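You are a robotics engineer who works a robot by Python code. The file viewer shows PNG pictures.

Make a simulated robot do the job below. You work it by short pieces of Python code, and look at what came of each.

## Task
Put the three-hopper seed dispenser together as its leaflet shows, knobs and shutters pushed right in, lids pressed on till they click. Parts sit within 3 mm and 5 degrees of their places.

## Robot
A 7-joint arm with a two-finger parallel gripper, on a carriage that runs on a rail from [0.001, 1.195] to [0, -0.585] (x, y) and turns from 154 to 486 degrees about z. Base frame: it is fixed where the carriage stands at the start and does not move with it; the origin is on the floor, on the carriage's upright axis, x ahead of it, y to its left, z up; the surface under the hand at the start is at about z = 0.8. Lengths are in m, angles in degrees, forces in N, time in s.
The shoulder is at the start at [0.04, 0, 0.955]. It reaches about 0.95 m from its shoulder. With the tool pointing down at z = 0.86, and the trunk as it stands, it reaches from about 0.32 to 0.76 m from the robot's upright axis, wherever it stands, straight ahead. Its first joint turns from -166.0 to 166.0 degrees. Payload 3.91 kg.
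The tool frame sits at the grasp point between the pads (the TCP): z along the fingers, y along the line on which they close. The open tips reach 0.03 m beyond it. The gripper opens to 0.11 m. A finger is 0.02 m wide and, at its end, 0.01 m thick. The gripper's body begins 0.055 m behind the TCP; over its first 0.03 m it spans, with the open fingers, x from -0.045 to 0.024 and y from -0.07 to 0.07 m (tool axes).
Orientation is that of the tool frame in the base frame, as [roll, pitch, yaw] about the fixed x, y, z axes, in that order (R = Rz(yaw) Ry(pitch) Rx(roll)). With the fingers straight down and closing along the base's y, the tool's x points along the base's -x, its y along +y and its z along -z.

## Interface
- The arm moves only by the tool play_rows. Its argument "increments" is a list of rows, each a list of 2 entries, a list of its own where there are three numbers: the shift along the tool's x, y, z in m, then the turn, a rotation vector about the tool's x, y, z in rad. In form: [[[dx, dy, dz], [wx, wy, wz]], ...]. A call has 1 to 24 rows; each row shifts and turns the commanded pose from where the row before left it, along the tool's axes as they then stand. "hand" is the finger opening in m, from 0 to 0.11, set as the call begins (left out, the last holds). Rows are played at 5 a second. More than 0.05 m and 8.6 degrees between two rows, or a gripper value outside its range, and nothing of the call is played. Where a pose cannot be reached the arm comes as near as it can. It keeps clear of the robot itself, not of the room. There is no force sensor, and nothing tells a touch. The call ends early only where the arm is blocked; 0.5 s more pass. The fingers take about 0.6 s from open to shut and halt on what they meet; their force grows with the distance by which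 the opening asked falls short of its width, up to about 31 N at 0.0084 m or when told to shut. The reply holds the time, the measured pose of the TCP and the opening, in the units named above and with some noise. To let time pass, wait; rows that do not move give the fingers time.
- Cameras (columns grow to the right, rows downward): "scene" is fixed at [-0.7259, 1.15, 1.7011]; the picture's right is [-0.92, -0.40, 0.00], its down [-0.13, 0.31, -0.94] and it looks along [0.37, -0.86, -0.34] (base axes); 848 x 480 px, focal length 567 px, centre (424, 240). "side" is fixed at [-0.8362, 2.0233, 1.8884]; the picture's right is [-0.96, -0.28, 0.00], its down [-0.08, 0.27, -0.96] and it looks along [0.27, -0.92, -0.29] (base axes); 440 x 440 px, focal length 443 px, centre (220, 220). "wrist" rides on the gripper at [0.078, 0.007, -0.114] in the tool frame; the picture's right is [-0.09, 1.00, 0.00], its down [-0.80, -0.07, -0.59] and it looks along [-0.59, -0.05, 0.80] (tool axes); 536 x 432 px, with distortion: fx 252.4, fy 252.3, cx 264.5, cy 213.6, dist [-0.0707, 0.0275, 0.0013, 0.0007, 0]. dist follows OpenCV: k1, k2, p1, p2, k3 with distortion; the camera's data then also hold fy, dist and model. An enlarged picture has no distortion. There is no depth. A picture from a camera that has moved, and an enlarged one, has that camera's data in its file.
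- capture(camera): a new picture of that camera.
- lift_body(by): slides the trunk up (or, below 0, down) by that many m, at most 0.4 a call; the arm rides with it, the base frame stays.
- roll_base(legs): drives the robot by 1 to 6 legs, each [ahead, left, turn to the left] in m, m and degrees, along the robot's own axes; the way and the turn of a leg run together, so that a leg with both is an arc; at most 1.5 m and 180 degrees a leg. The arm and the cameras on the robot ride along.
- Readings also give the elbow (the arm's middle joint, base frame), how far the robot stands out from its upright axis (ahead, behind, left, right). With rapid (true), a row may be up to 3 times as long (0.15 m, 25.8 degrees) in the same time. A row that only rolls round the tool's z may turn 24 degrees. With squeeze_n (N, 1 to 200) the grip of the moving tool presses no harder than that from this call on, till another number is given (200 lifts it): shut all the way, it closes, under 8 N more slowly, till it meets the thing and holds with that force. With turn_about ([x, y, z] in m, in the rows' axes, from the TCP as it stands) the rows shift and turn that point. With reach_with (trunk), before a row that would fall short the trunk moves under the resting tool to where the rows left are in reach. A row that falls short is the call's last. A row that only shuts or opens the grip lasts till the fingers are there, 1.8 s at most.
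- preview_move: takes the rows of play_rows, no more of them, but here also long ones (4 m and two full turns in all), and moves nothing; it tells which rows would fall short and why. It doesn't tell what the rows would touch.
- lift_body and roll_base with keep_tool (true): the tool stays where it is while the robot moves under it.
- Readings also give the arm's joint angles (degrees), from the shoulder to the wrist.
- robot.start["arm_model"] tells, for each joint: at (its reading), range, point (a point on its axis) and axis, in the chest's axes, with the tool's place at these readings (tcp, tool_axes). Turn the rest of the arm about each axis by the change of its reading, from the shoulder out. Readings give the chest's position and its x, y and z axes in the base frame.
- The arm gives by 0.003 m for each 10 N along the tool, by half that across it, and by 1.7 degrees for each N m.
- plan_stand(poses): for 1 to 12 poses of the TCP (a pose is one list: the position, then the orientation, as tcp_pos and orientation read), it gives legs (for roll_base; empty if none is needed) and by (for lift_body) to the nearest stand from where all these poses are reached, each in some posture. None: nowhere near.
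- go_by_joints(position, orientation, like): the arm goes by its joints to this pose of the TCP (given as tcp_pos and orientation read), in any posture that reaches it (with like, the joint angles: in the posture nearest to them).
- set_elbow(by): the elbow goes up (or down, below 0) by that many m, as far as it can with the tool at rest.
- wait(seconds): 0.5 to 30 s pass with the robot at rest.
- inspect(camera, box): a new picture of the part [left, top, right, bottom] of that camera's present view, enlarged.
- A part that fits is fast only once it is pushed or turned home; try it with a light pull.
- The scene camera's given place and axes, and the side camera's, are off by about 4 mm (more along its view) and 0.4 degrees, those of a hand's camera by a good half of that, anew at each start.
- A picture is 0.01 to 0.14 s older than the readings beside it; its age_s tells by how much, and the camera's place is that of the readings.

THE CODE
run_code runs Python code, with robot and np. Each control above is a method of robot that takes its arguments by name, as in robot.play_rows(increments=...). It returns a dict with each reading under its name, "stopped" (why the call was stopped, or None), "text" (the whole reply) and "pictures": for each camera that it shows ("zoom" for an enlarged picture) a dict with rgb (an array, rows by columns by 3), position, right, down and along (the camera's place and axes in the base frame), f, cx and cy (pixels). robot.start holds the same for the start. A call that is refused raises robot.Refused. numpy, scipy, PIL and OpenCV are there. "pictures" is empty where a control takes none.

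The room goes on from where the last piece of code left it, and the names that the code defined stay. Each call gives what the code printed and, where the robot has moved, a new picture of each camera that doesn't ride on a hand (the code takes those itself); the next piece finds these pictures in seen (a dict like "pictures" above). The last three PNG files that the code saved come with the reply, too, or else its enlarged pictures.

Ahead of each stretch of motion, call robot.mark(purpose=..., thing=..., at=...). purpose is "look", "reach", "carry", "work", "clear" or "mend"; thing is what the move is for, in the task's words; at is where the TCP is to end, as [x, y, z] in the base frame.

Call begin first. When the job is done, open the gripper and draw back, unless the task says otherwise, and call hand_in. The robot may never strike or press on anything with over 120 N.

Request:
begin()

```text
The code runs in /workdir/runs/start0.
clock: 0.0
tcp_pos: [0.3695, -0.3245, 1.1856]
orientation: [-180.0, 0.0, 180.0]
opening: 0.11
joint angles: [41.1, 10.6, -4.3, 74.4, 0.8, 95.0, -45.3]
elbow: [0.1172, -0.0737, 1.3214]
trunk travel left (down, up): [-0.4, 0.19]
robot x, y, heading: [0.001, 0.0014, -0.1]
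stands out: [0.424, 0.209, 1.405, 0.795]
chest position: [0.0006, 0.0003, 0.9528]
chest axes: [[1.0, 0.0, 0.0], [0.0, 1.0, 0.0], [0.0, 0.0, 1.0]]
at 0 s; pictures: scene, side
```

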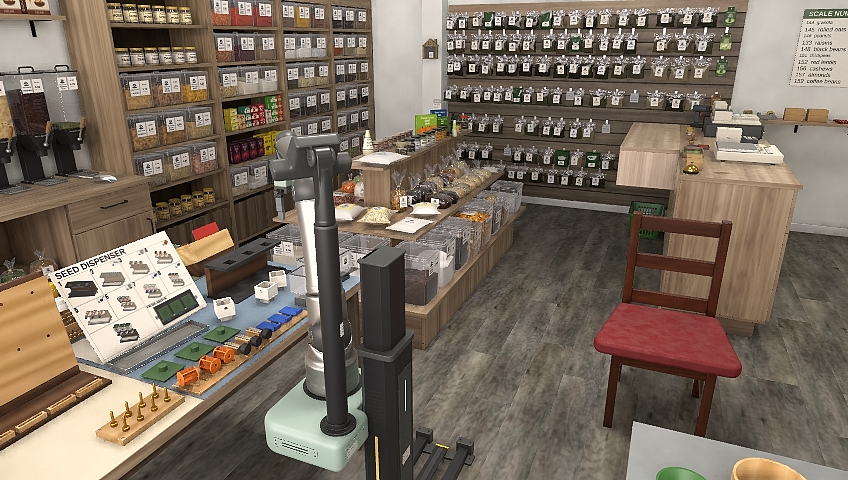

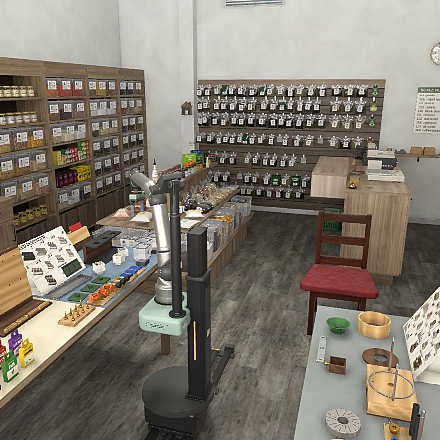

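```python
from PIL import Image
import cv2
def save(p,name):
    Image.fromarray(p['rgb']).save(name)
r=robot.inspect(camera='scene',box=[40,225,215,370]); save(r['pictures']['zoom'],'a.png')
print(r['text'])
r=robot.inspect(camera='scene',box=[100,230,320,410]); save(r['pictures']['zoom'],'b.png')
r=robot.capture(camera='wrist'); save(r['pictures']['wrist'],'c.png')
print(r['text'])
print({k:v for k,v in r['pictures']['wrist'].items() if k!='rgb'})
print({k:v for k,v in robot.start.items() if k!='pictures'})
```

```text
3.31 times; it has an f, cx and cy of its own
taken
{'position': array([ 0.2915, -0.318 ,  1.299 ]), 'right': array([0.0875, 0.9961, 0.    ]), 'down': array([ 0.8014, -0.0704,  0.594 ]), 'along': array([ 0.5917, -0.0519, -0.8045]), 'f': 252.4, 'cx': 264.5, 'cy': 213.6, 'fy': 252.3, 'dist': array([-0.0707,  0.0275,  0.0013,  0.0007,  0.    ]), 'model': 'radial', 'age_s': 0.042}
{'stopped': None, 'text': 'clock: 0.0\ntcp_pos: [0.3695, -0.3245, 1.1856]\norientation: [-180.0, 0.0, 180.0]\nopening: 0.11\njoint angles: [41.1, 10.6, -4.3, 74.4, 0.8, 95.0, -45.3]\nelbow: [0.1172, -0.0737, 1.3214]\ntrunk travel left (down, up): [-0.4, 0.19]\nrobot x, y, heading: [0.001, 0.0014, -0.1]\nstands out: [0.424, 0.209, 1.405, 0.795]\nchest position: [0.0006, 0.0003, 0.9528]\nchest axes: [[1.0, 0.0, 0.0], [0.0, 1.0, 0.0], [0.0, 0.0, 1.0]]', 'clock': 0.0, 'tcp_pos': [0.3695, -0.3245, 1.1856], 'orientation': [-180.0, 0.0, 180.0], 'opening': 0.11, 'joint angles': [41.1, 10.6, -4.3, 74.4, 0.8, 95.0, -45.3], 'elbow': [0.1172, -0.0737, 1.3214], 'trunk travel left (down, up)': [-0.4, 0.19], 'robot x, y, heading': [0.001, 0.0014, -0.1], 'stands out': [0.424, 0.209, 1.405, 0.795], 'chest position': [0.0006, 0.0003, 0.9528], 'chest axes': [[1.0, 0.0, 0.0], [0.0, 1.0, 0.0], [0.0, 0.0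, 1.0]], 'arm_model': {'at': [41.07, 10.63, -4.33, 74.42, 0.81, 94.98, -45.26], 'range': [[-164.0, 164.0], [-84.0, 118.0], [-147.0, 147.0], [2.0, 147.0], [-164.0, 164.0], [-115.0, 115.0], [-172.0, 172.0]], 'point': [[0.04, 0.0, -0.16], [0.04, 0.0, 0.0], [0.0559, -0.0138, 0.112], [0.1189, -0.0726, 0.3665], [0.1978, -0.1514, 0.4142], [0.3694, -0.3246, 0.4354], [0.3695, -0.3246, 0.3654]], 'axis': [[0.0, 0.0, -1.0], [0.6569, 0.754, 0.0], [0.1391, -0.1212, 0.9828], [0.711, 0.703, -0.0139], [0.7013, -0.7076, 0.0868], [0.7103, 0.7039, 0.0001], [0.0001, 0.0, -1.0]], 'slides': [False, False, False, False, False, False, False], 'tcp': [0.3695, -0.3246, 0.2304], 'tool_axes': [[-1.0, 0.0, -0.0001], [0.0, 1.0, 0.0], [0.0001, 0.0, -1.0]]}}
at 0 s; pictures: a.png, b.png, c.png
```

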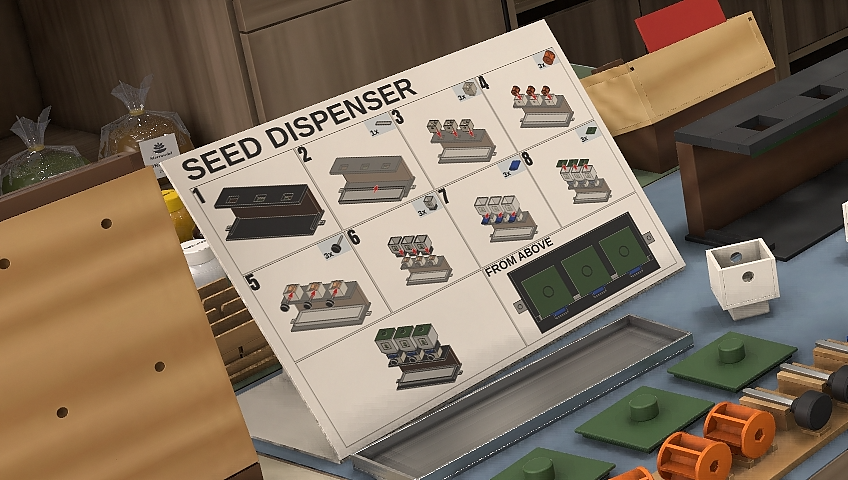

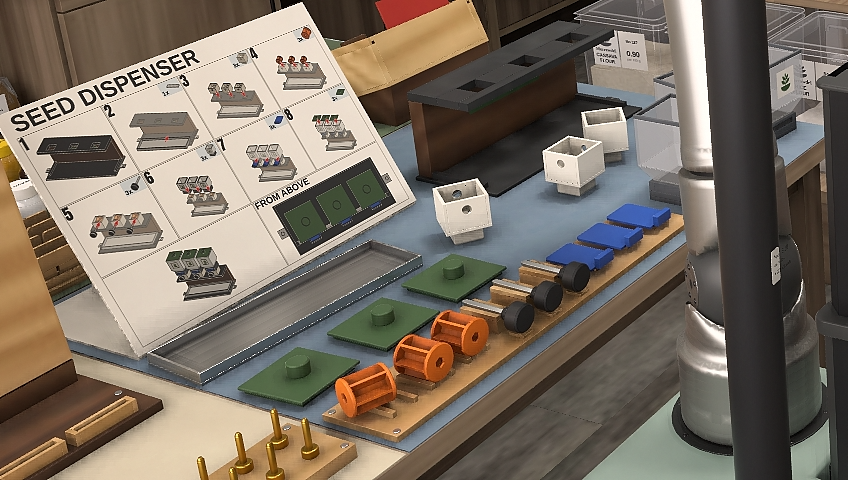

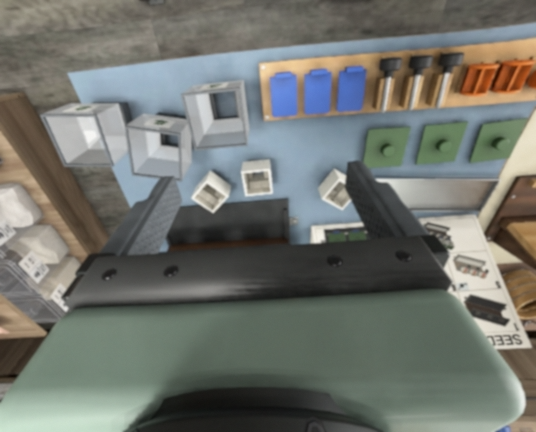

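```python
def zoom(cam,box,name=None):
    r=robot.inspect(camera=cam,box=box); p=r['pictures']['zoom']
    if name: save(p,name)
    return p
zoom('scene',[62,255,142,305],'a.png')
zoom('scene',[112,235,192,290],'b.png')
zoom('scene',[78,290,205,350],'c.png')
```

```text
at 0 s; pictures: a.png, b.png, c.png
```

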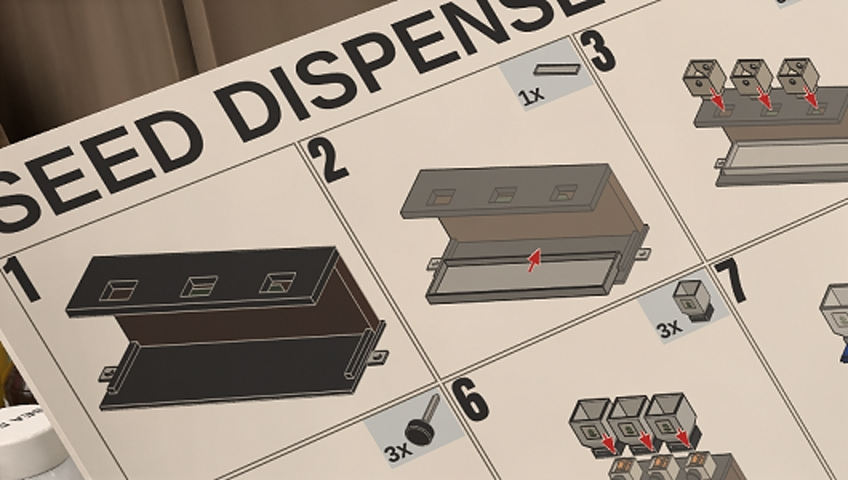

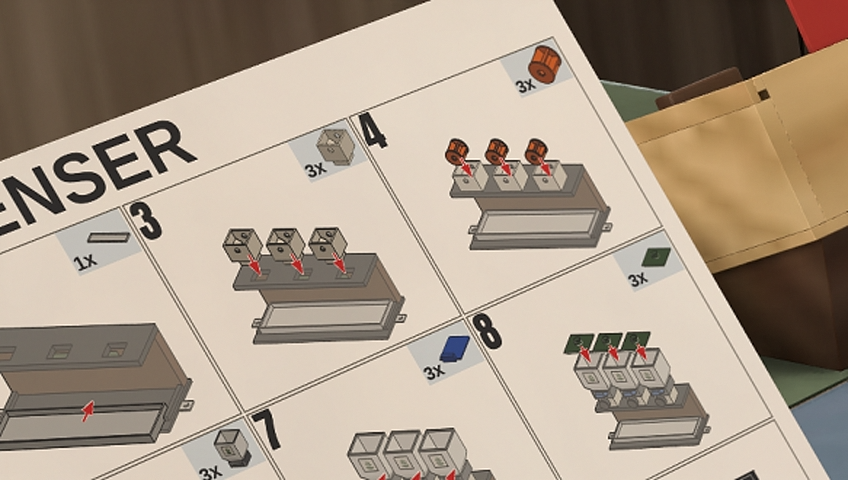

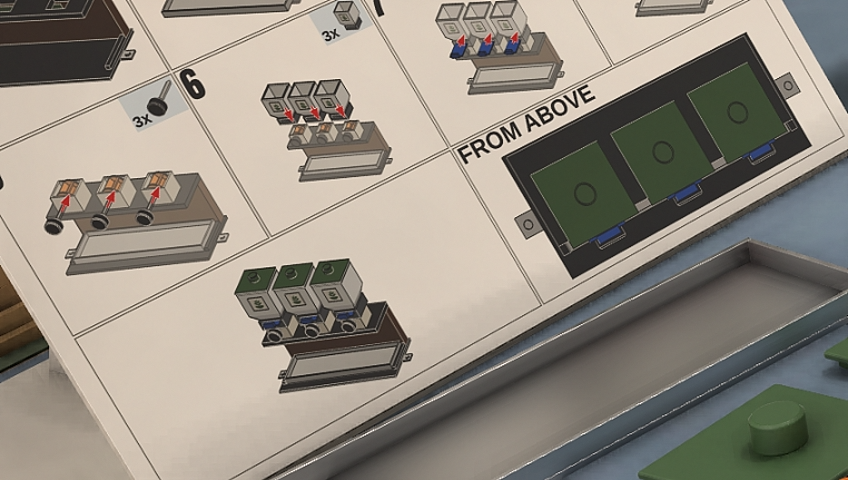

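```python
zoom('scene',[80,270,160,330],'a.png')
zoom('scene',[195,230,305,310],'b.png')
zoom('scene',[165,305,310,400],'c.png')
```

```text
at 0 s; pictures: a.png, b.png, c.png
```

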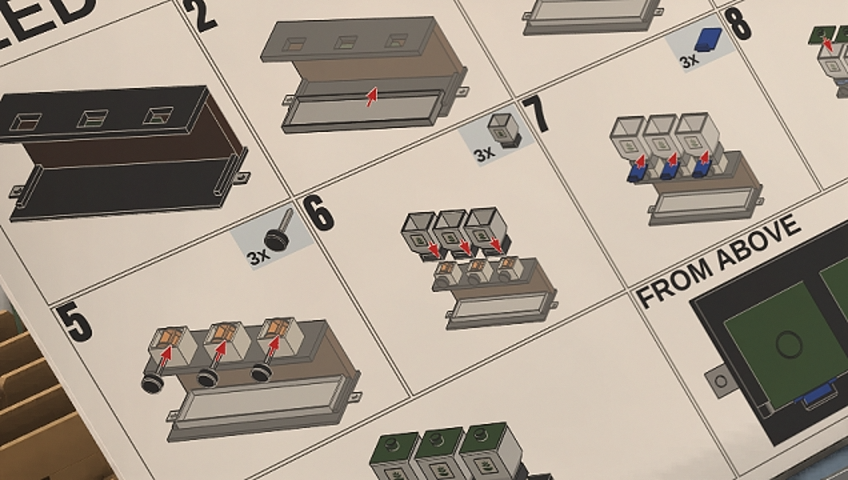

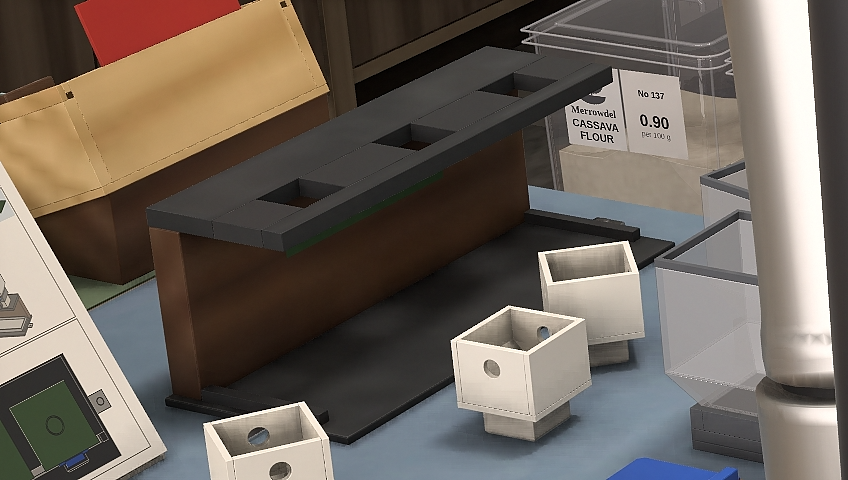

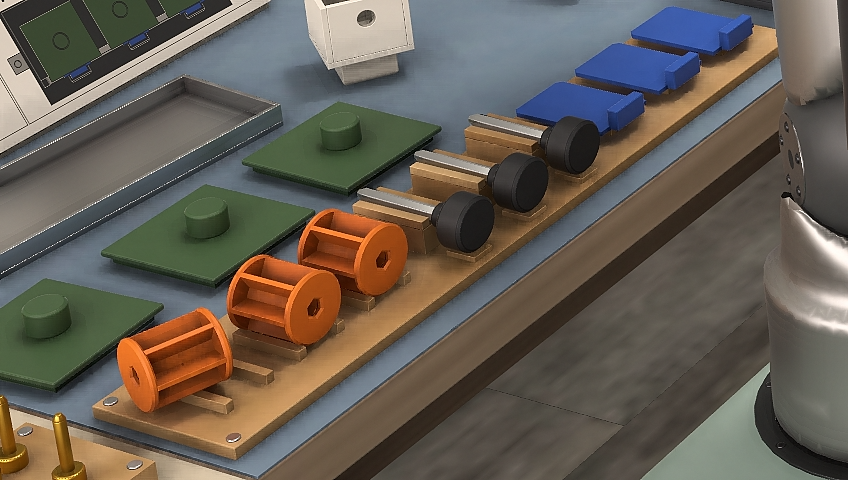

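```python
zoom('wrist',[30,60,300,260],'a.png')
zoom('wrist',[250,30,536,250],'b.png')
zoom('side',[15,220,175,340],'c.png')
```

```text
at 0 s; pictures: a.png, b.png, c.png
```

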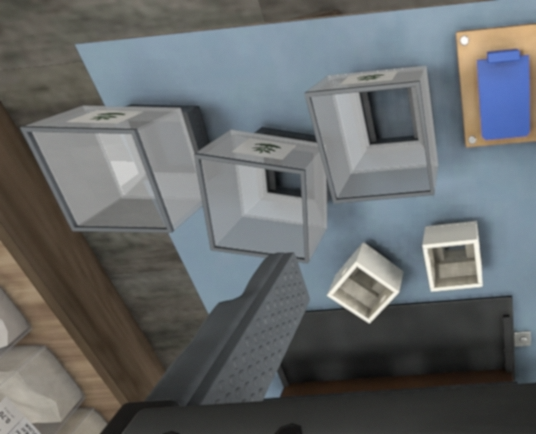

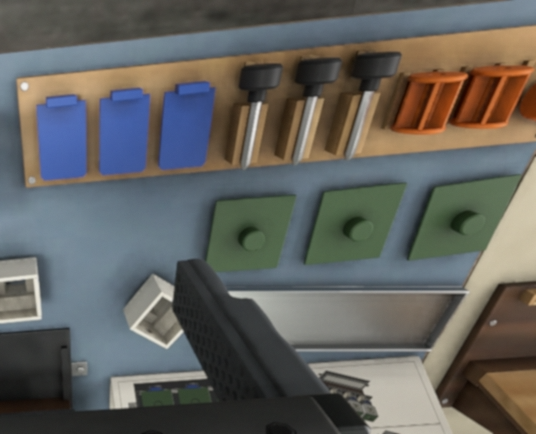

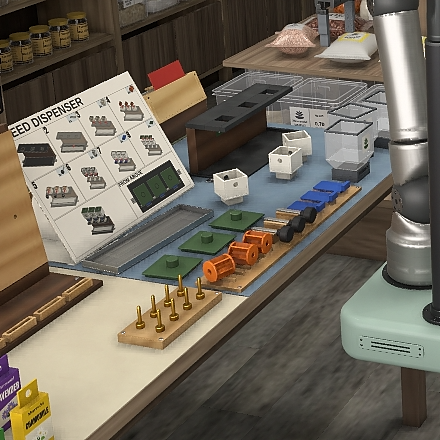

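```python
from scipy.spatial.transform import Rotation as Rot
from PIL import ImageDraw
import pickle, os
def ray(p,u,v):
    fy=p.get('fy',p['f'])
    if p.get('dist') is not None and np.any(np.abs(p['dist'])>0):
        K=np.array([[p['f'],0,p['cx']],[0,fy,p['cy']],[0,0,1]])
        x,y=cv2.undistortPoints(np.array([[[u,v]]],float),K,np.array(p['dist'],float))[0,0]
    else:
        x,y=(u-p['cx'])/p['f'],(v-p['cy'])/fy
    d=np.array(p['along'])+x*np.array(p['right'])+y*np.array(p['down'])
    return np.array(p['position']),d/np.linalg.norm(d)
def proj(p,X):
    X=np.atleast_2d(np.array(X,float))-np.array(p['position'])
    z=X@np.array(p['along']); x=X@np.array(p['right'])/z; y=X@np.array(p['down'])/z
    if p.get('dist') is not None:
        k1,k2,p1,p2,k3=p['dist']; r2=x*x+y*y; s=1+k1*r2+k2*r2*r2+k3*r2**3
        x,y=x*s+2*p1*x*y+p2*(r2+2*x*x), y*s+p1*(r2+2*y*y)+2*p2*x*y
    return np.c_[p['cx']+p['f']*x,p['cy']+p.get('fy',p['f'])*y]
def onz(p,u,v,z):
    o,d=ray(p,u,v); return o+d*(z-o[2])/d[2]
def tri(obs):
    A=np.zeros((3,3));b=np.zeros(3);R=[]
    for p,u,v in obs:
        o,d=ray(p,u,v);M=np.eye(3)-np.outer(d,d);A+=M;b+=M@o;R.append((o,M))
    X=np.linalg.solve(A,b)
    return X,[float(np.linalg.norm(M@(X-o))) for o,M in R]
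np.set_printoptions(precision=4,suppress=True,linewidth=160)
P={}
def Z(key,cam,box,name=None):
    p=zoom(cam,box,name); P[key]=p; return p
p=Z('s_stand','scene',[195,230,305,310])
print({k:v for k,v in p.items() if k!='rgb'},p['rgb'].shape)
p=Z('w0_a','wrist',[180,140,290,230],'a.png')
print({k:v for k,v in p.items() if k!='rgb'},p['rgb'].shape)
p=Z('w0_b','wrist',[440,30,536,108],'b.png')
p=Z('s_wh','scene',[165,335,255,395],'c.png')
```

```text
{'position': array([-0.7259,  1.15  ,  1.7011]), 'right': array([-0.9185, -0.3955,  0.    ]), 'down': array([-0.1346,  0.3127, -0.9403]), 'along': array([ 0.3718, -0.8636, -0.3405]), 'f': 3401.4, 'cx': 1468.0, 'cy': 60.0, 'age_s': 0.075} (480, 848, 3)
{'position': array([ 0.2915, -0.318 ,  1.299 ]), 'right': array([0.0875, 0.9961, 0.    ]), 'down': array([ 0.8014, -0.0704,  0.594 ]), 'along': array([ 0.5917, -0.0519, -0.8045]), 'f': 1199.4, 'cx': 410.8, 'cy': 355.2, 'age_s': 0.042} (434, 536, 3)
at 0 s; pictures: a.png, b.png, c.png
```

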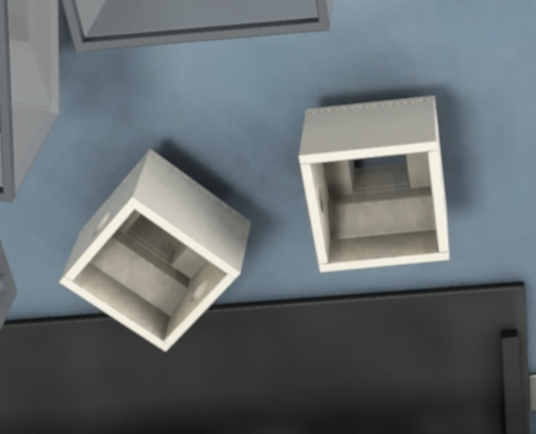

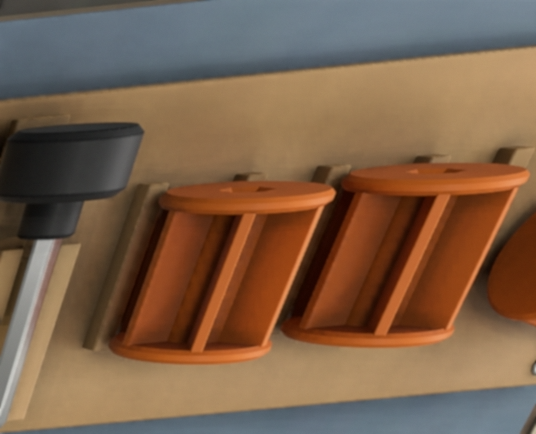

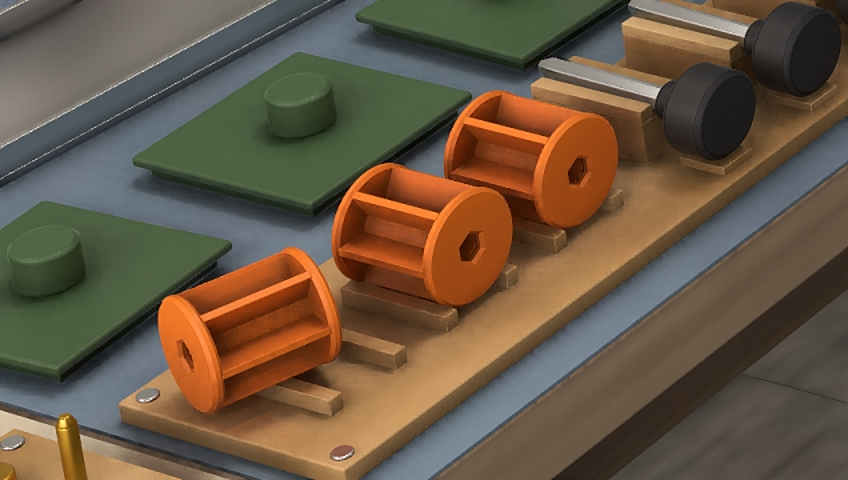

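```python
s=P['s_stand'];w=P['w0_a']
print('base corner',tri([(s,348,438),(w,524,283)]))
# housing B (straight) top corners
for a,b in [((451,339),(449,259)),((509,306),(321,271)),((584,319),(299,157)),((530,352),(438,141))]:
    print('B',tri([(s,*a),(w,*b)]))
Z('d_stand','side',[75,235,148,308],'a.png')
Z('d_parts','side',[50,255,123,328],'b.png')
Z('s_hop','scene',[260,240,370,320],'c.png')
```

```text
base corner (array([ 0.6309, -0.2891,  0.7841]), [0.0011676591275567721, 0.0011676591275566889])
B (array([ 0.5753, -0.3253,  0.8447]), [0.0010983890206459606, 0.0010983890206461597])
B (array([ 0.5781, -0.3832,  0.8423]), [0.0010898987006058244, 0.0010898987006058704])
B (array([ 0.5214, -0.3844,  0.843 ]), [0.002022645997610384, 0.002022645997610074])
B (array([ 0.5167, -0.3257,  0.8467]), [0.0013844349476041247, 0.0013844349476038508])
at 0 s; pictures: a.png, b.png, c.png
```

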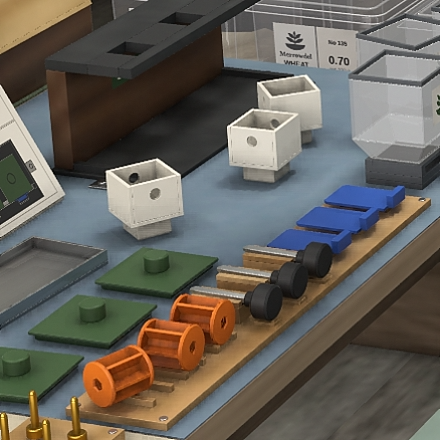

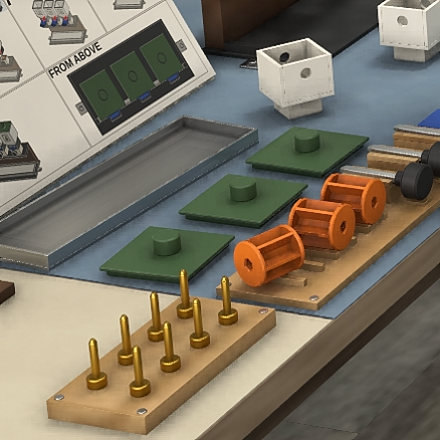

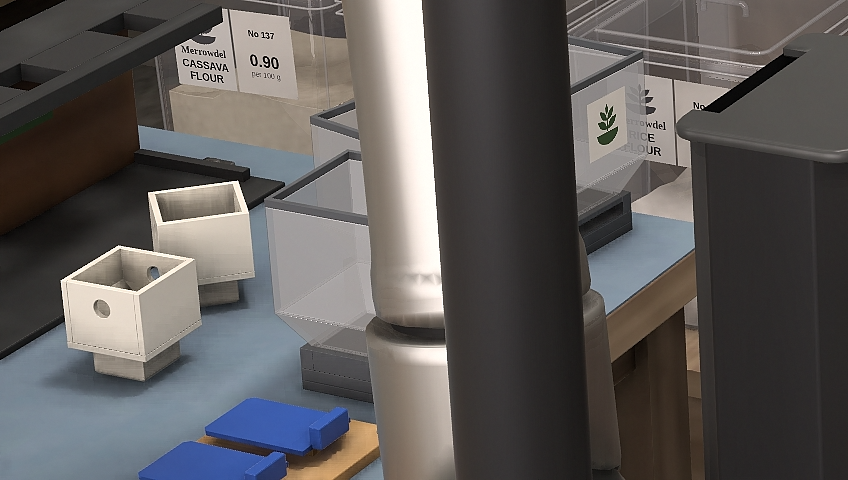

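```python
import time
r=robot.capture(camera='wrist'); w0=r['pictures']['wrist']; P['w0']=w0
Z('w0_tray','wrist',[330,150,510,250],'a.png')
Z('s_tray','scene',[95,310,225,385],'b.png')
Z('w0_stand','wrist',[160,180,320,260],'c.png')
```

```text
at 0 s; pictures: a.png, b.png, c.png
```

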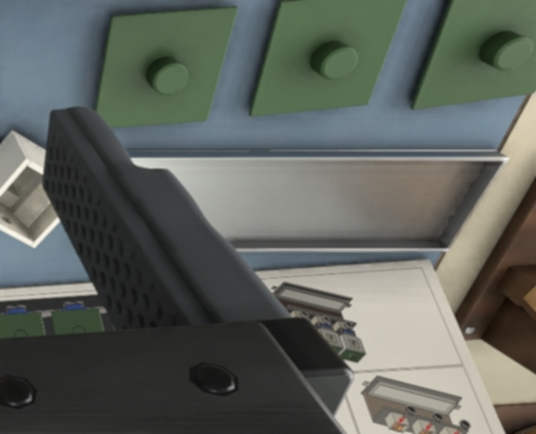

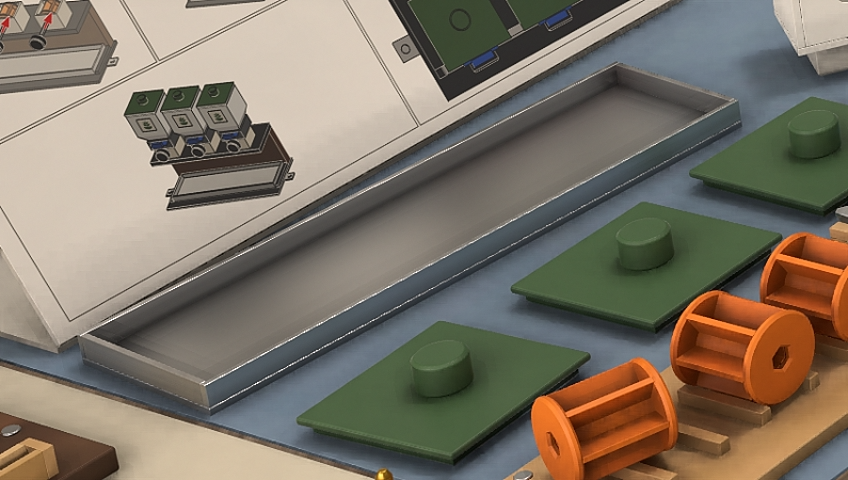

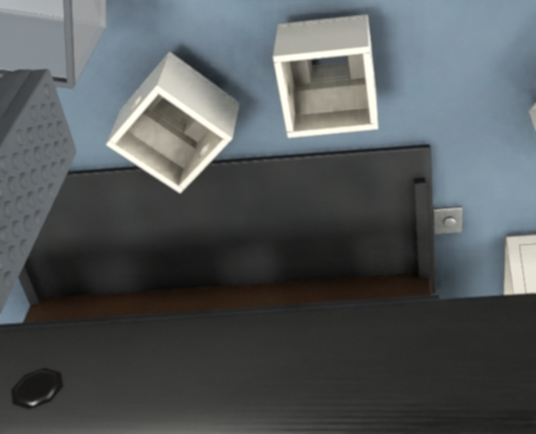

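```python
s=P['s_tray'];w=P['w0_tray']
print('tray +y front top',tri([(s,206,384),(w,507,158)]))
print('tray +y back top',tri([(s,79,336),(w,449,249)]))
for nm,uv in dict(fl=(206,384),bl=(79,336),br=(617,63),fr=(739,99)).items(): print(nm,onz(s,*uv,0.80))
print('lid knobs',tri([(s,440,355),(w,513,48)]),tri([(s,644,232),(w,339,60)]),tri([(s,813,123),(w,170,76)]))
print('lid corners',tri([(s,296,420),(w,0,0)]))
s=P['s_stand'];w=P['w0_stand']
print('base fr',tri([(s,348,438),(w,430,147)]))
print('rail front', tri([(s,325,411),(w,420,181)]))
for nm,uv in dict(fl=(348,438),fr=(675,241),bl=(167,398)).items(): print(nm,onz(s,*uv,0.784))
for nm,uv in dict(fl=(430,147),f2=(70,173),wall=(428,277),wall2=(42,302),tab=(450,220)).items(): print('w',nm,onz(w,*uv,0.784))
for z in (0.90,0.91,0.92,0.93):
  print(z,[onz(s,*uv,z)[:2] for uv in [(147,207),(281,235),(612,67),(487,46)]])
d=P['d_stand']
print(tri([(s,147,207),(d,46,61)]),tri([(s,281,235),(d,133,73)]))
print(tri([(s,451,339),(d,227,126)]))
```

```text
tray +y front top (array([0.6084, 0.2042, 0.8003]), [9.163971366669908e-05, 9.163971366651755e-05])
tray +y back top (array([0.6968, 0.1978, 0.7998]), [0.0003439938559061602, 0.00034399385590604494])
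fl [0.609  0.2038 0.8   ]
bl [0.6958 0.1983 0.8   ]
br [ 0.6683 -0.1007  0.8   ]
fr [ 0.5811 -0.0955  0.8   ]
lid knobs (array([0.5135, 0.1574, 0.8104]), [0.0023827598780846973, 0.0023827598780847043]) (array([0.5114, 0.0382, 0.8096]), [0.0016237963290232438, 0.0016237963290233405]) (array([ 0.5138, -0.0785,  0.8084]), [0.0018528274822423709, 0.0018528274822423765])
lid corners (array([ 0.647 , -0.0453,  0.5921]), [0.16047636678336027, 0.16047636678336016])
base fr (array([ 0.6318, -0.2894,  0.7841]), [0.0006018697994771228, 0.0006018697994774257])
rail front (array([ 0.6553, -0.2982,  0.7936]), [0.0008628182075977391, 0.0008628182075976945])
fl [ 0.6328 -0.2898  0.784 ]
fr [ 0.6332 -0.6224  0.784 ]
bl [ 0.7741 -0.2898  0.784 ]
w fl [ 0.6312 -0.2897  0.784 ]
w f2 [ 0.6308 -0.5595  0.784 ]
w wall [ 0.759  -0.2953  0.784 ]
w wall2 [ 0.7587 -0.6211  0.784 ]
w tab [ 0.7007 -0.2762  0.784 ]
0.9 [array([ 0.7931, -0.3139]), array([ 0.6861, -0.3116]), array([ 0.684, -0.636]), array([ 0.7906, -0.6368])]
0.91 [array([ 0.7742, -0.2956]), array([ 0.6684, -0.2933]), array([ 0.6664, -0.6137]), array([ 0.7717, -0.6145])]
0.92 [array([ 0.7552, -0.2774]), array([ 0.6508, -0.2751]), array([ 0.6488, -0.5914]), array([ 0.7528, -0.5922])]
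0.93 [array([ 0.7362, -0.2591]), array([ 0.6332, -0.2568]), array([ 0.6312, -0.5691]), array([ 0.7338, -0.5699])]
(array([ 0.7387, -0.2607,  0.9333]), [0.004148653511024244, 0.004148653511024694]) (array([ 0.633 , -0.2559,  0.9336]), [0.003116411274686321, 0.003116411274686422])
(array([ 0.548 , -0.2911,  0.8695]), [0.00487828036216213, 0.004878280362162065])
at 0 s; pictures: none, as the robot has not moved
```

```python
def mosaic(cam,box,scale):
    """stitched undistorted enlargement of box at about scale times"""
    W,H={'wrist':(536,432),'scene':(848,480),'side':(440,440)}[cam]
    tw,th=W/scale,H/scale
    l,t,r,b=box
    nx=max(1,int(np.ceil((r-l-tw)/(tw*0.85)))+1); ny=max(1,int(np.ceil((b-t-th)/(th*0.85)))+1)
    xs=np.linspace(l,max(l,r-tw),nx); ys=np.linspace(t,max(t,b-th),ny)
    T=[]
    for y in ys:
        for x in xs:
            x=min(x,W-tw);y=min(y,H-th)
            T.append(robot.inspect(camera=cam,box=[int(x),int(y),min(W,int(np.ceil(x+tw))),min(H,int(np.ceil(y+th)))])['pictures']['zoom'])
    f=float(np.median([p['f'] for p in T]))
    x0=min((-p['cx'])/p['f'] for p in T);x1=max((p['rgb'].shape[1]-p['cx'])/p['f'] for p in T)
    y0=min((-p['cy'])/p['f'] for p in T);y1=max((p['rgb'].shape[0]-p['cy'])/p['f'] for p in T)
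    cx,cy=round(-x0*f),round(-y0*f);w,h=int((x1-x0)*f),int((y1-y0)*f)
    acc=np.zeros((h,w,3),np.float32);ws=np.zeros((h,w),np.float32)
    for p in T:
        s=f/p['f'];M=np.array([[s,0,cx-s*p['cx']+0.5*(s-1)],[0,s,cy-s*p['cy']+0.5*(s-1)]])
        hh,ww=p['rgb'].shape[:2]
        wt=np.minimum.outer(np.minimum(np.arange(hh),np.arange(hh)[::-1]),np.minimum(np.arange(ww),np.arange(ww)[::-1])).astype(np.float32)
        wt=np.clip(wt-1,0,30)
        a=cv2.warpAffine(p['rgb'].astype(np.float32),M,(w,h),flags=cv2.INTER_CUBIC);k=cv2.warpAffine(wt,M,(w,h))
        acc+=a*k[...,None];ws+=k
    out=dict(rgb=np.clip(acc/np.maximum(ws,1e-6)[...,None],0,255).astype(np.uint8),f=f,cx=cx,cy=cy)
    for k in ('position','right','down','along'): out[k]=np.mean([p[k] for p in T],0)
    out['spread']=float(np.ptp([p['position'] for p in T],axis=0).max())
    return out
t=time.time()
P['W0']=mosaic('wrist',[0,0,536,270],4); print(time.time()-t,P['W0']['rgb'].shape,P['W0']['f'],P['W0']['spread'])
save(P['W0'],'a.png')
t=time.time()
P['S0']=mosaic('scene',[90,225,370,410],6); print(time.time()-t,P['S0']['rgb'].shape)
save(P['S0'],'b.png')
```

```text
16.189626932144165 (1067, 2098, 3) 942.5 0.0
13.152104616165161 (1107, 1678, 3)
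at 0 s; pictures: b.png
```

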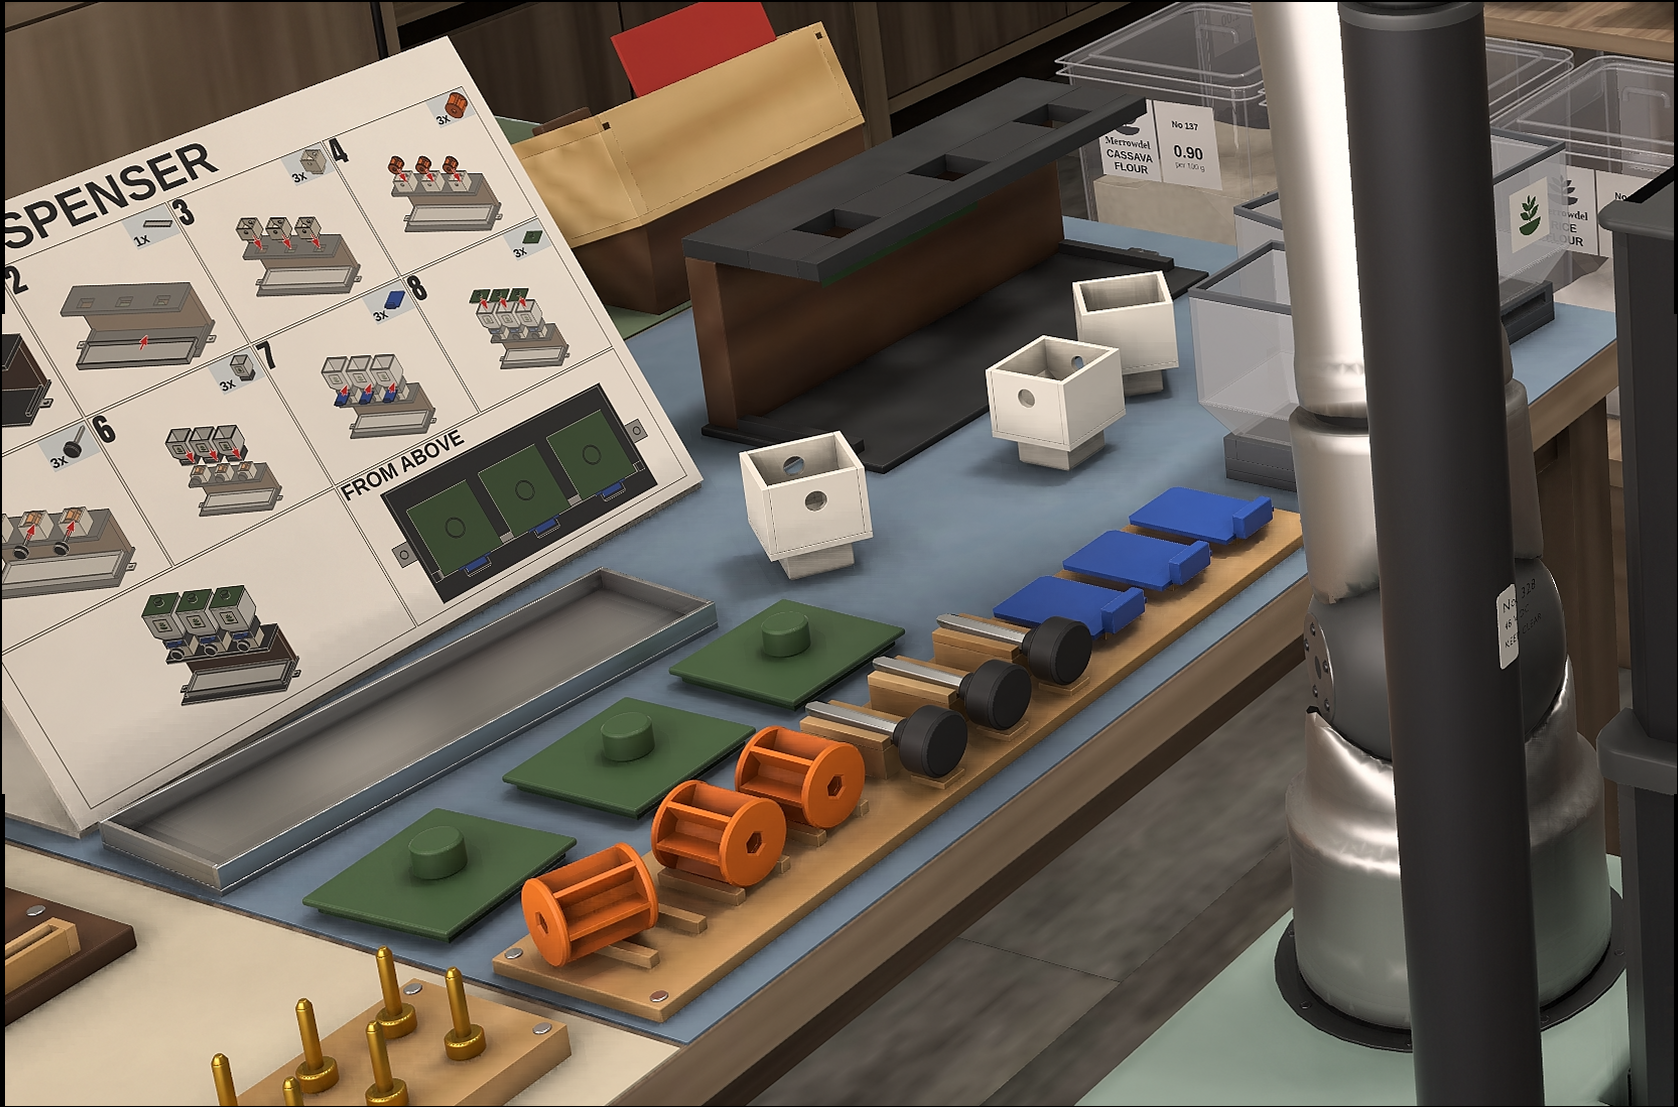

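View /workdir/runs/start0/a.png

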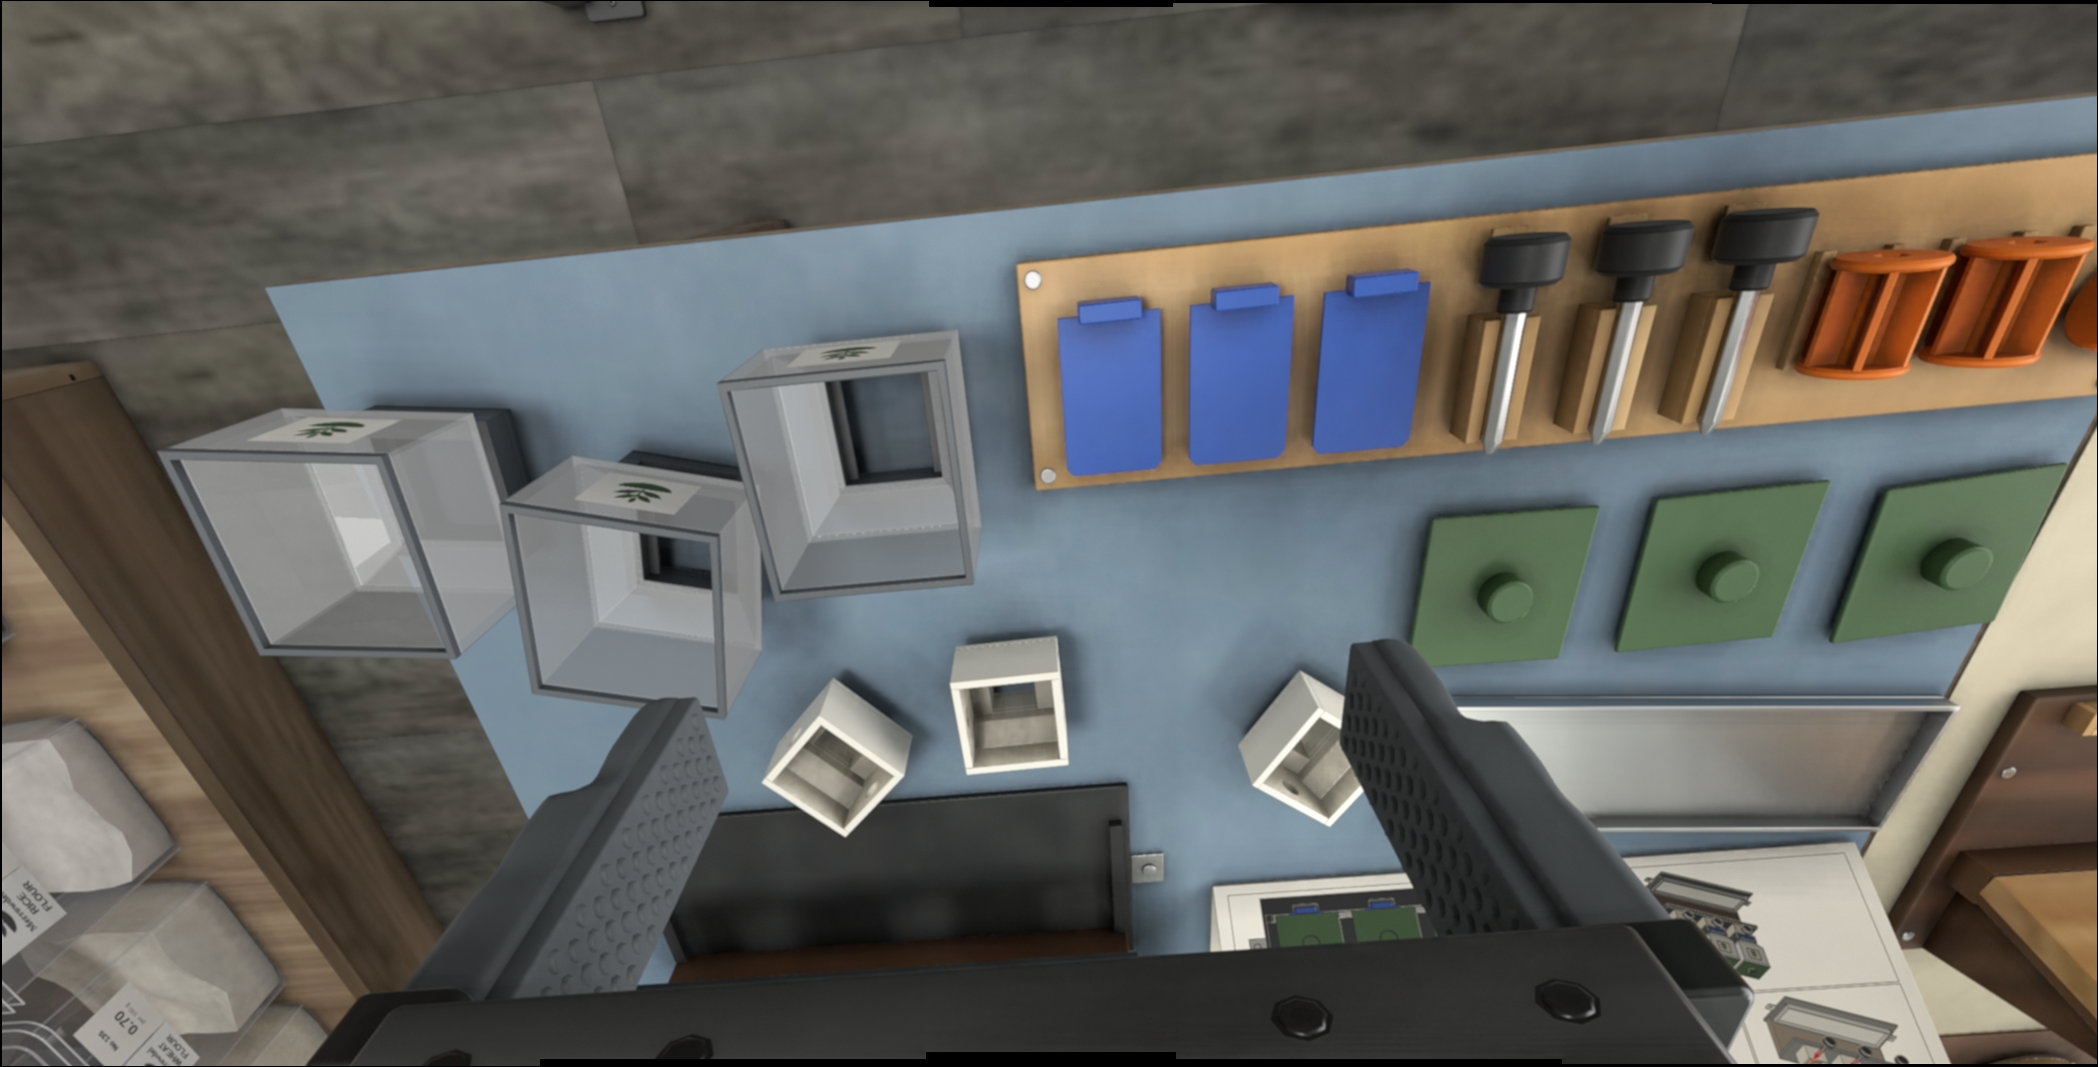

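```python
W=P['W0'];S=P['S0']
print('A',[onz(W,*uv,0.844)[:2] for uv in [(823,712),(897,771),(846,836),(762,781)]])
print('B',[onz(W,*uv,0.844)[:2] for uv in [(950,683),(1059,671),(1068,764),(967,774)]])
print('C',[onz(W,*uv,0.844)[:2] for uv in [(1323,708),(1253,783),(1329,826)]],[onz(S,*uv,0.844)[:2] for uv in [(740,452),(833,432),(861,461),(765,486)]])
print(tri([(W,973,583),(S,1189,287)]),tri([(W,775,601),(S,1270,240)]),tri([(W,727,717),(S,1234,207)]),tri([(W,160,451),(S,1564,143)]))
for H in ([(719,382),(945,361),(973,583),(775,601)],[(502,503),(722,533),(727,717),(533,693)],[(160,451),(388,455),(457,658),(259,654)]):
    print([onz(W,*uv,0.888)[:2] for uv in H])
print('board',tri([(W,1017,264),(S,1310,515)]),tri([(W,1035,490),(S,1215,505)]))
print('shutter',tri([(W,1161,465),(S,1130,520)]),tri([(W,1417,271),(S,1116,609)]))
print('knob tip',tri([(W,1491,450),(S,938,618)]),tri([(W,1707,432),(S,807,708)]))
print('wheel hole',tri([(W,1897,255),(S,836,786)]),tri([(W,2033,242),(S,756,845)]))
print('lid corner',tri([(W,1598,506),(S,794,703)]),tri([(W,1560,657),(S,669,669)]),tri([(W,1433,518),(S,906,631)]))
AM=robot.start['arm_model']
def fk(q,full=False):
    R=np.eye(3);t=np.zeros(3);pts=[];axs=[]
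    for i in range(7):
        a=np.array(AM['axis'][i]);a/=np.linalg.norm(a);p=np.array(AM['point'][i])
        pts.append(R@p+t);axs.append(R@a)
        Ri=Rot.from_rotvec(a*np.radians(q[i]-AM['at'][i])).as_matrix()
        t=R@(p-Ri@p)+t;R=R@Ri
    p=R@np.array(AM['tcp'])+t;Rt=R@np.array(AM['tool_axes']).T
    return (p,Rt,np.array(pts),np.array(axs)) if full else (p,Rt)
print(fk([0]*7,True))
```

```text
A [array([ 0.5294, -0.4566]), array([ 0.5705, -0.423 ]), array([ 0.6131, -0.4615]), array([ 0.5704, -0.5014])]
B [array([ 0.5181, -0.3851]), array([ 0.5162, -0.3265]), array([ 0.5743, -0.3257]), array([ 0.576 , -0.3836])]
C [array([ 0.5508, -0.1852]), array([ 0.5964, -0.2208]), array([ 0.631 , -0.1744])] [array([ 0.6329, -0.1787]), array([ 0.6021, -0.2207]), array([ 0.561 , -0.1969]), array([ 0.5889, -0.1504])]
(array([ 0.4424, -0.3577,  0.9082]), [0.0026334036875348688, 0.002633403687534892]) (array([ 0.4447, -0.4449,  0.9052]), [0.0035047186757401526, 0.003504718675740217]) (array([ 0.4993, -0.4831,  0.9041]), [0.0027794378244413035, 0.002779437824441446]) (array([ 0.3623, -0.6654,  0.9083]), [0.006639418661718879, 0.006639418661718926])
[array([ 0.3564, -0.4514]), array([ 0.3568, -0.3605]), array([ 0.4476, -0.3611]), array([ 0.4482, -0.4523])]
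[array([ 0.3947, -0.5578]), array([ 0.4156, -0.4675]), array([ 0.505 , -0.4911]), array([ 0.4838, -0.5813])]
[array([ 0.3618, -0.6903]), array([ 0.3716, -0.5967]), array([ 0.4628, -0.6097]), array([ 0.4526, -0.7021])]
board (array([ 0.3407, -0.3274,  0.7932]), [0.007137549599574154, 0.007137549599574277]) (array([ 0.4339, -0.3366,  0.7777]), [0.007856998830626434, 0.007856998830626441])
shutter (array([ 0.4291, -0.2663,  0.8002]), [0.0015606591550938278, 0.001560659155093889]) (array([ 0.3525, -0.1542,  0.8149]), [0.0017159752340142268, 0.0017159752340141856])
knob tip (array([ 0.4325, -0.1068,  0.8155]), [0.002131786188646747, 0.0021317861886467337]) (array([ 0.4325, -0.0047,  0.8153]), [0.0012399082268204121, 0.0012399082268205013])
wheel hole (array([0.3639, 0.0517, 0.818 ]), [0.0012211084962698185, 0.0012211084962697005]) (array([0.3635, 0.1079, 0.8178]), [0.0006130943028778492, 0.0006130943028777921])
lid corner (array([ 0.472 , -0.0355,  0.7928]), [0.001140698007785489, 0.0011406980077853853]) (array([ 0.558 , -0.0358,  0.7939]), [0.0003863690529994213, 0.0003863690529992503]) (array([ 0.4709, -0.1213,  0.7921]), [0.001066948498803416, 0.0010669484988034726])
(array([ 0.04  , -0.    ,  0.9449]), array([[ 1.    ,  0.    , -0.0001],
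       [-0.    ,  1.    , -0.0002],
       [ 0.0001,  0.0002,  1.    ]]), array([[ 0.04  ,  0.    , -0.16  ],
       [ 0.04  ,  0.    , -0.    ],
       [ 0.04  ,  0.    ,  0.114 ],
       [ 0.0778, -0.0001,  0.38  ],
       [ 0.04  , -0.    ,  0.4952],
       [ 0.04  , -0.0001,  0.7399],
       [ 0.04  , -0.    ,  0.8099]]), array([[ 0.    ,  0.    , -1.    ],
       [-0.0001,  1.    ,  0.    ],
       [ 0.    , -0.    ,  1.    ],
       [-0.    ,  1.    ,  0.    ],
       [-0.    , -0.0001,  1.    ],
       [ 0.0001,  1.    ,  0.0001],
       [-0.0001, -0.0002,  1.    ]]))
at 0 s; pictures: none, as the robot has not moved
```

```python
R0=np.diag([-1.,1,-1])
def Rx(a): return Rot.from_euler('x',a,degrees=True).as_matrix()
def Ry(a): return Rot.from_euler('y',a,degrees=True).as_matrix()
def Rz(a): return Rot.from_euler('z',a,degrees=True).as_matrix()
def T(yaw=0,tilt=0): return Ry(-tilt)@Rz(yaw)@R0
def pose_of(r): return np.array(r['tcp_pos'],float),Rot.from_euler('xyz',r['orientation'],degrees=True).as_matrix()
def rv(Ra,Rb): return Rot.from_matrix(Ra.T@Rb).as_rotvec()
ST=dict(p=np.array(robot.start['tcp_pos'],float),R=R0.copy(),last=robot.start)
LOG=[]
def traj(wps,p0=None,Rs=None,smooth=0.45,w=40.):
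    """wps: (pos,R,speed); gives poses each 0.2 s with rounded corners"""
    p=ST['p'] if p0 is None else np.array(p0);R=ST['R'] if Rs is None else Rs
    ts=[0];ps=[p];Rs_=[R]
    for wp in wps:
        q=np.array(wp[0],float);Rq=wp[1] if wp[1] is not None else Rs_[-1];v=wp[2] if len(wp)>2 else 0.23
        d=max(np.linalg.norm(q-ps[-1])/v,np.degrees(np.linalg.norm(rv(Rs_[-1],Rq)))/w,1e-3)
        ts.append(ts[-1]+d);ps.append(q);Rs_.append(Rq)
    ts=np.array(ts);ps=np.array(ps)
    n=int(np.ceil((ts[-1]+smooth)/0.2-1e-6));k=(ts[-1]+smooth)/(n*0.2)
    from scipy.spatial.transform import Slerp
    sl=Slerp(ts,Rot.from_matrix(np.array(Rs_)))
    out=[]
    for i in range(1,n+1):
        tt=np.clip(i*0.2*k-np.linspace(0,smooth,21),0,ts[-1])
        out.append((np.array([np.interp(tt,ts,ps[:,j]).mean() for j in range(3)]),sl(tt).mean().as_matrix()))
    out[-1]=(ps[-1],Rs_[-1])
    return out
def rows_of(tr,p=None,R=None):
    p=ST['p'] if p is None else p;R=ST['R'] if R is None else R;rows=[]
    for q,Rq in tr:
        rows.append([[float(x) for x in R.T@(q-p)],[float(x) for x in rv(R,Rq)]]);p,R=q,Rq
    return rows
def report(r):
    ST['last']=r;p,R=pose_of(r);LOG.append({k:v for k,v in r.items() if k not in('pictures','text')})
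    print('t=%.1f tcp'%r['clock'],p,'err mm',np.round((p-ST['p'])*1000,1),'rot err',np.round(np.degrees(Rot.from_matrix(R@ST['R'].T).as_rotvec()),2),'open',r['opening'],'q',r['joint angles'],'chest',r['chest position'],'STOP' if r['stopped'] else '',r['stopped'] or '')
def go(wps,hand=None,smooth=0.45,w=40.,**kw):
    tr=traj(wps,smooth=smooth,w=w)
    nch=int(np.ceil(len(tr)/24));sz=int(np.ceil(len(tr)/nch))
    for i in range(0,len(tr),sz):
        part=tr[i:i+sz];a=dict(increments=rows_of(part),**kw)
        if hand is not None and i==0:a['hand']=hand
        r=robot.play_rows(**a)
        ST['p'],ST['R']=part[-1];report(r)
        if r['stopped']:
            print(r['text']);raise RuntimeError('stopped')
    return r
def grip(hand,**kw):
    r=robot.play_rows(increments=[[[0,0,0],[0,0,0]]],hand=hand,**kw);report(r);return r
def preview(wps):
    print(robot.preview_move(increments=rows_of([(np.array(w[0],float),w[1]) for w in wps]))['text'])
def shot(key,box=[0,0,536,270],scale=4,name=None,cam='wrist'):
    p=mosaic(cam,box,scale);p['tcp'],p['Rt']=pose_of(ST['last']);p['open']=ST['last']['opening'];p['cam']=cam;P[key]=p
    if name: show(p,name)
    return p
def show(p,name,crop=None,k=1):
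    im=Image.fromarray(p['rgb'] if isinstance(p,dict) else p)
    if crop: im=im.crop(crop)
    if k!=1: im=im.resize((int(im.width*k),int(im.height*k)),Image.BICUBIC)
    im.save(name)
P['W0']['tcp'],P['W0']['Rt']=pose_of(robot.start);P['W0']['cam']='wrist'
preview([((0.51,-0.25,1.18),T(-15)),((0.599,0.102,1.05),T(-95.3)),((0.599,0.102,0.818),T(-95.3))])
print(len(traj([((0.51,-0.25,1.18),T(-15))])))
```

```text
every row is in reach
6
at 0 s; pictures: scene, side
```

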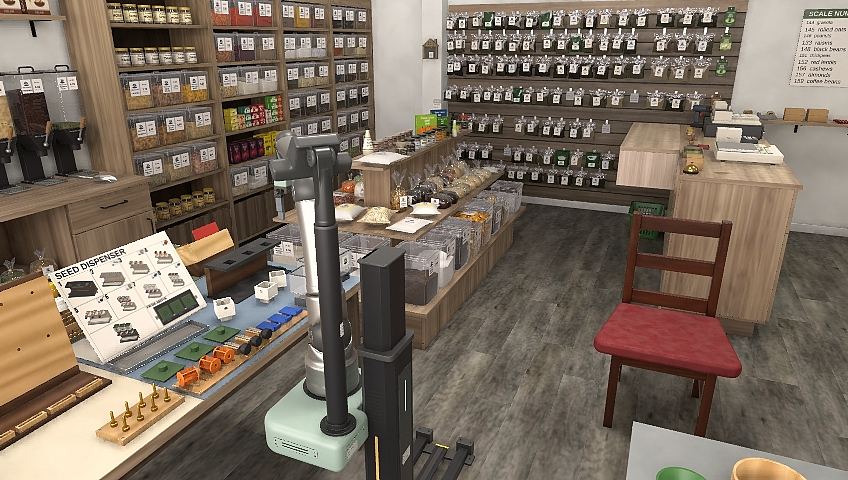

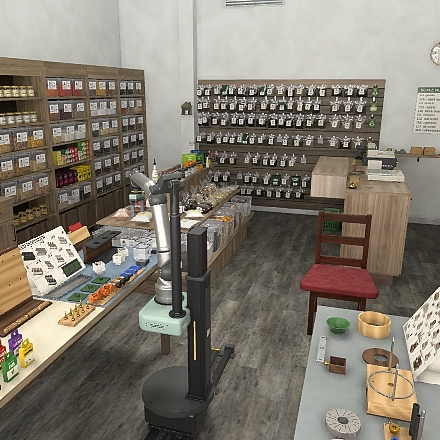

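```python
robot.mark(purpose='reach',thing='tray',at=[0.599,0.102,0.818])
r=go([((0.51,-0.25,1.18),T(-15))],hand=0.024)
print(r['text']); print(r['pictures'].keys())
p=shot('W1',[40,20,420,260],5,'a.png'); print(p['rgb'].shape)
```

```text
t=1.9 tcp [ 0.5104 -0.2512  1.1786] err mm [ 0.4 -1.2 -1.4] rot err [-0.07  0.12  0.1 ] open 0.024 q [27.2, 23.1, -1.4, 57.8, 0.5, 99.2, -13.5] chest [0.0006, 0.0003, 0.9528]  
clock: 1.9
tcp_pos: [0.5104, -0.2512, 1.1786]
orientation: [-179.9, -0.1, 165.1]
opening: 0.024
joint angles: [27.2, 23.1, -1.4, 57.8, 0.5, 99.2, -13.5]
elbow: [0.2023, -0.0856, 1.2906]
joints allow a turn about the tool's z of: [200.0, -170.0]
trunk travel left (down, up): [-0.4, 0.19]
robot x, y, heading: [0.001, 0.0014, -0.1]
stands out: [0.563, 0.209, 1.405, 0.795]
chest position: [0.0006, 0.0003, 0.9528]
chest axes: [[1.0, 0.0, 0.0], [0.0, 1.0, 0.0], [0.0, 0.0, 1.0]]
dict_keys([])
(1189, 1876, 3)
at 2 s; pictures: scene, side, a.png
```

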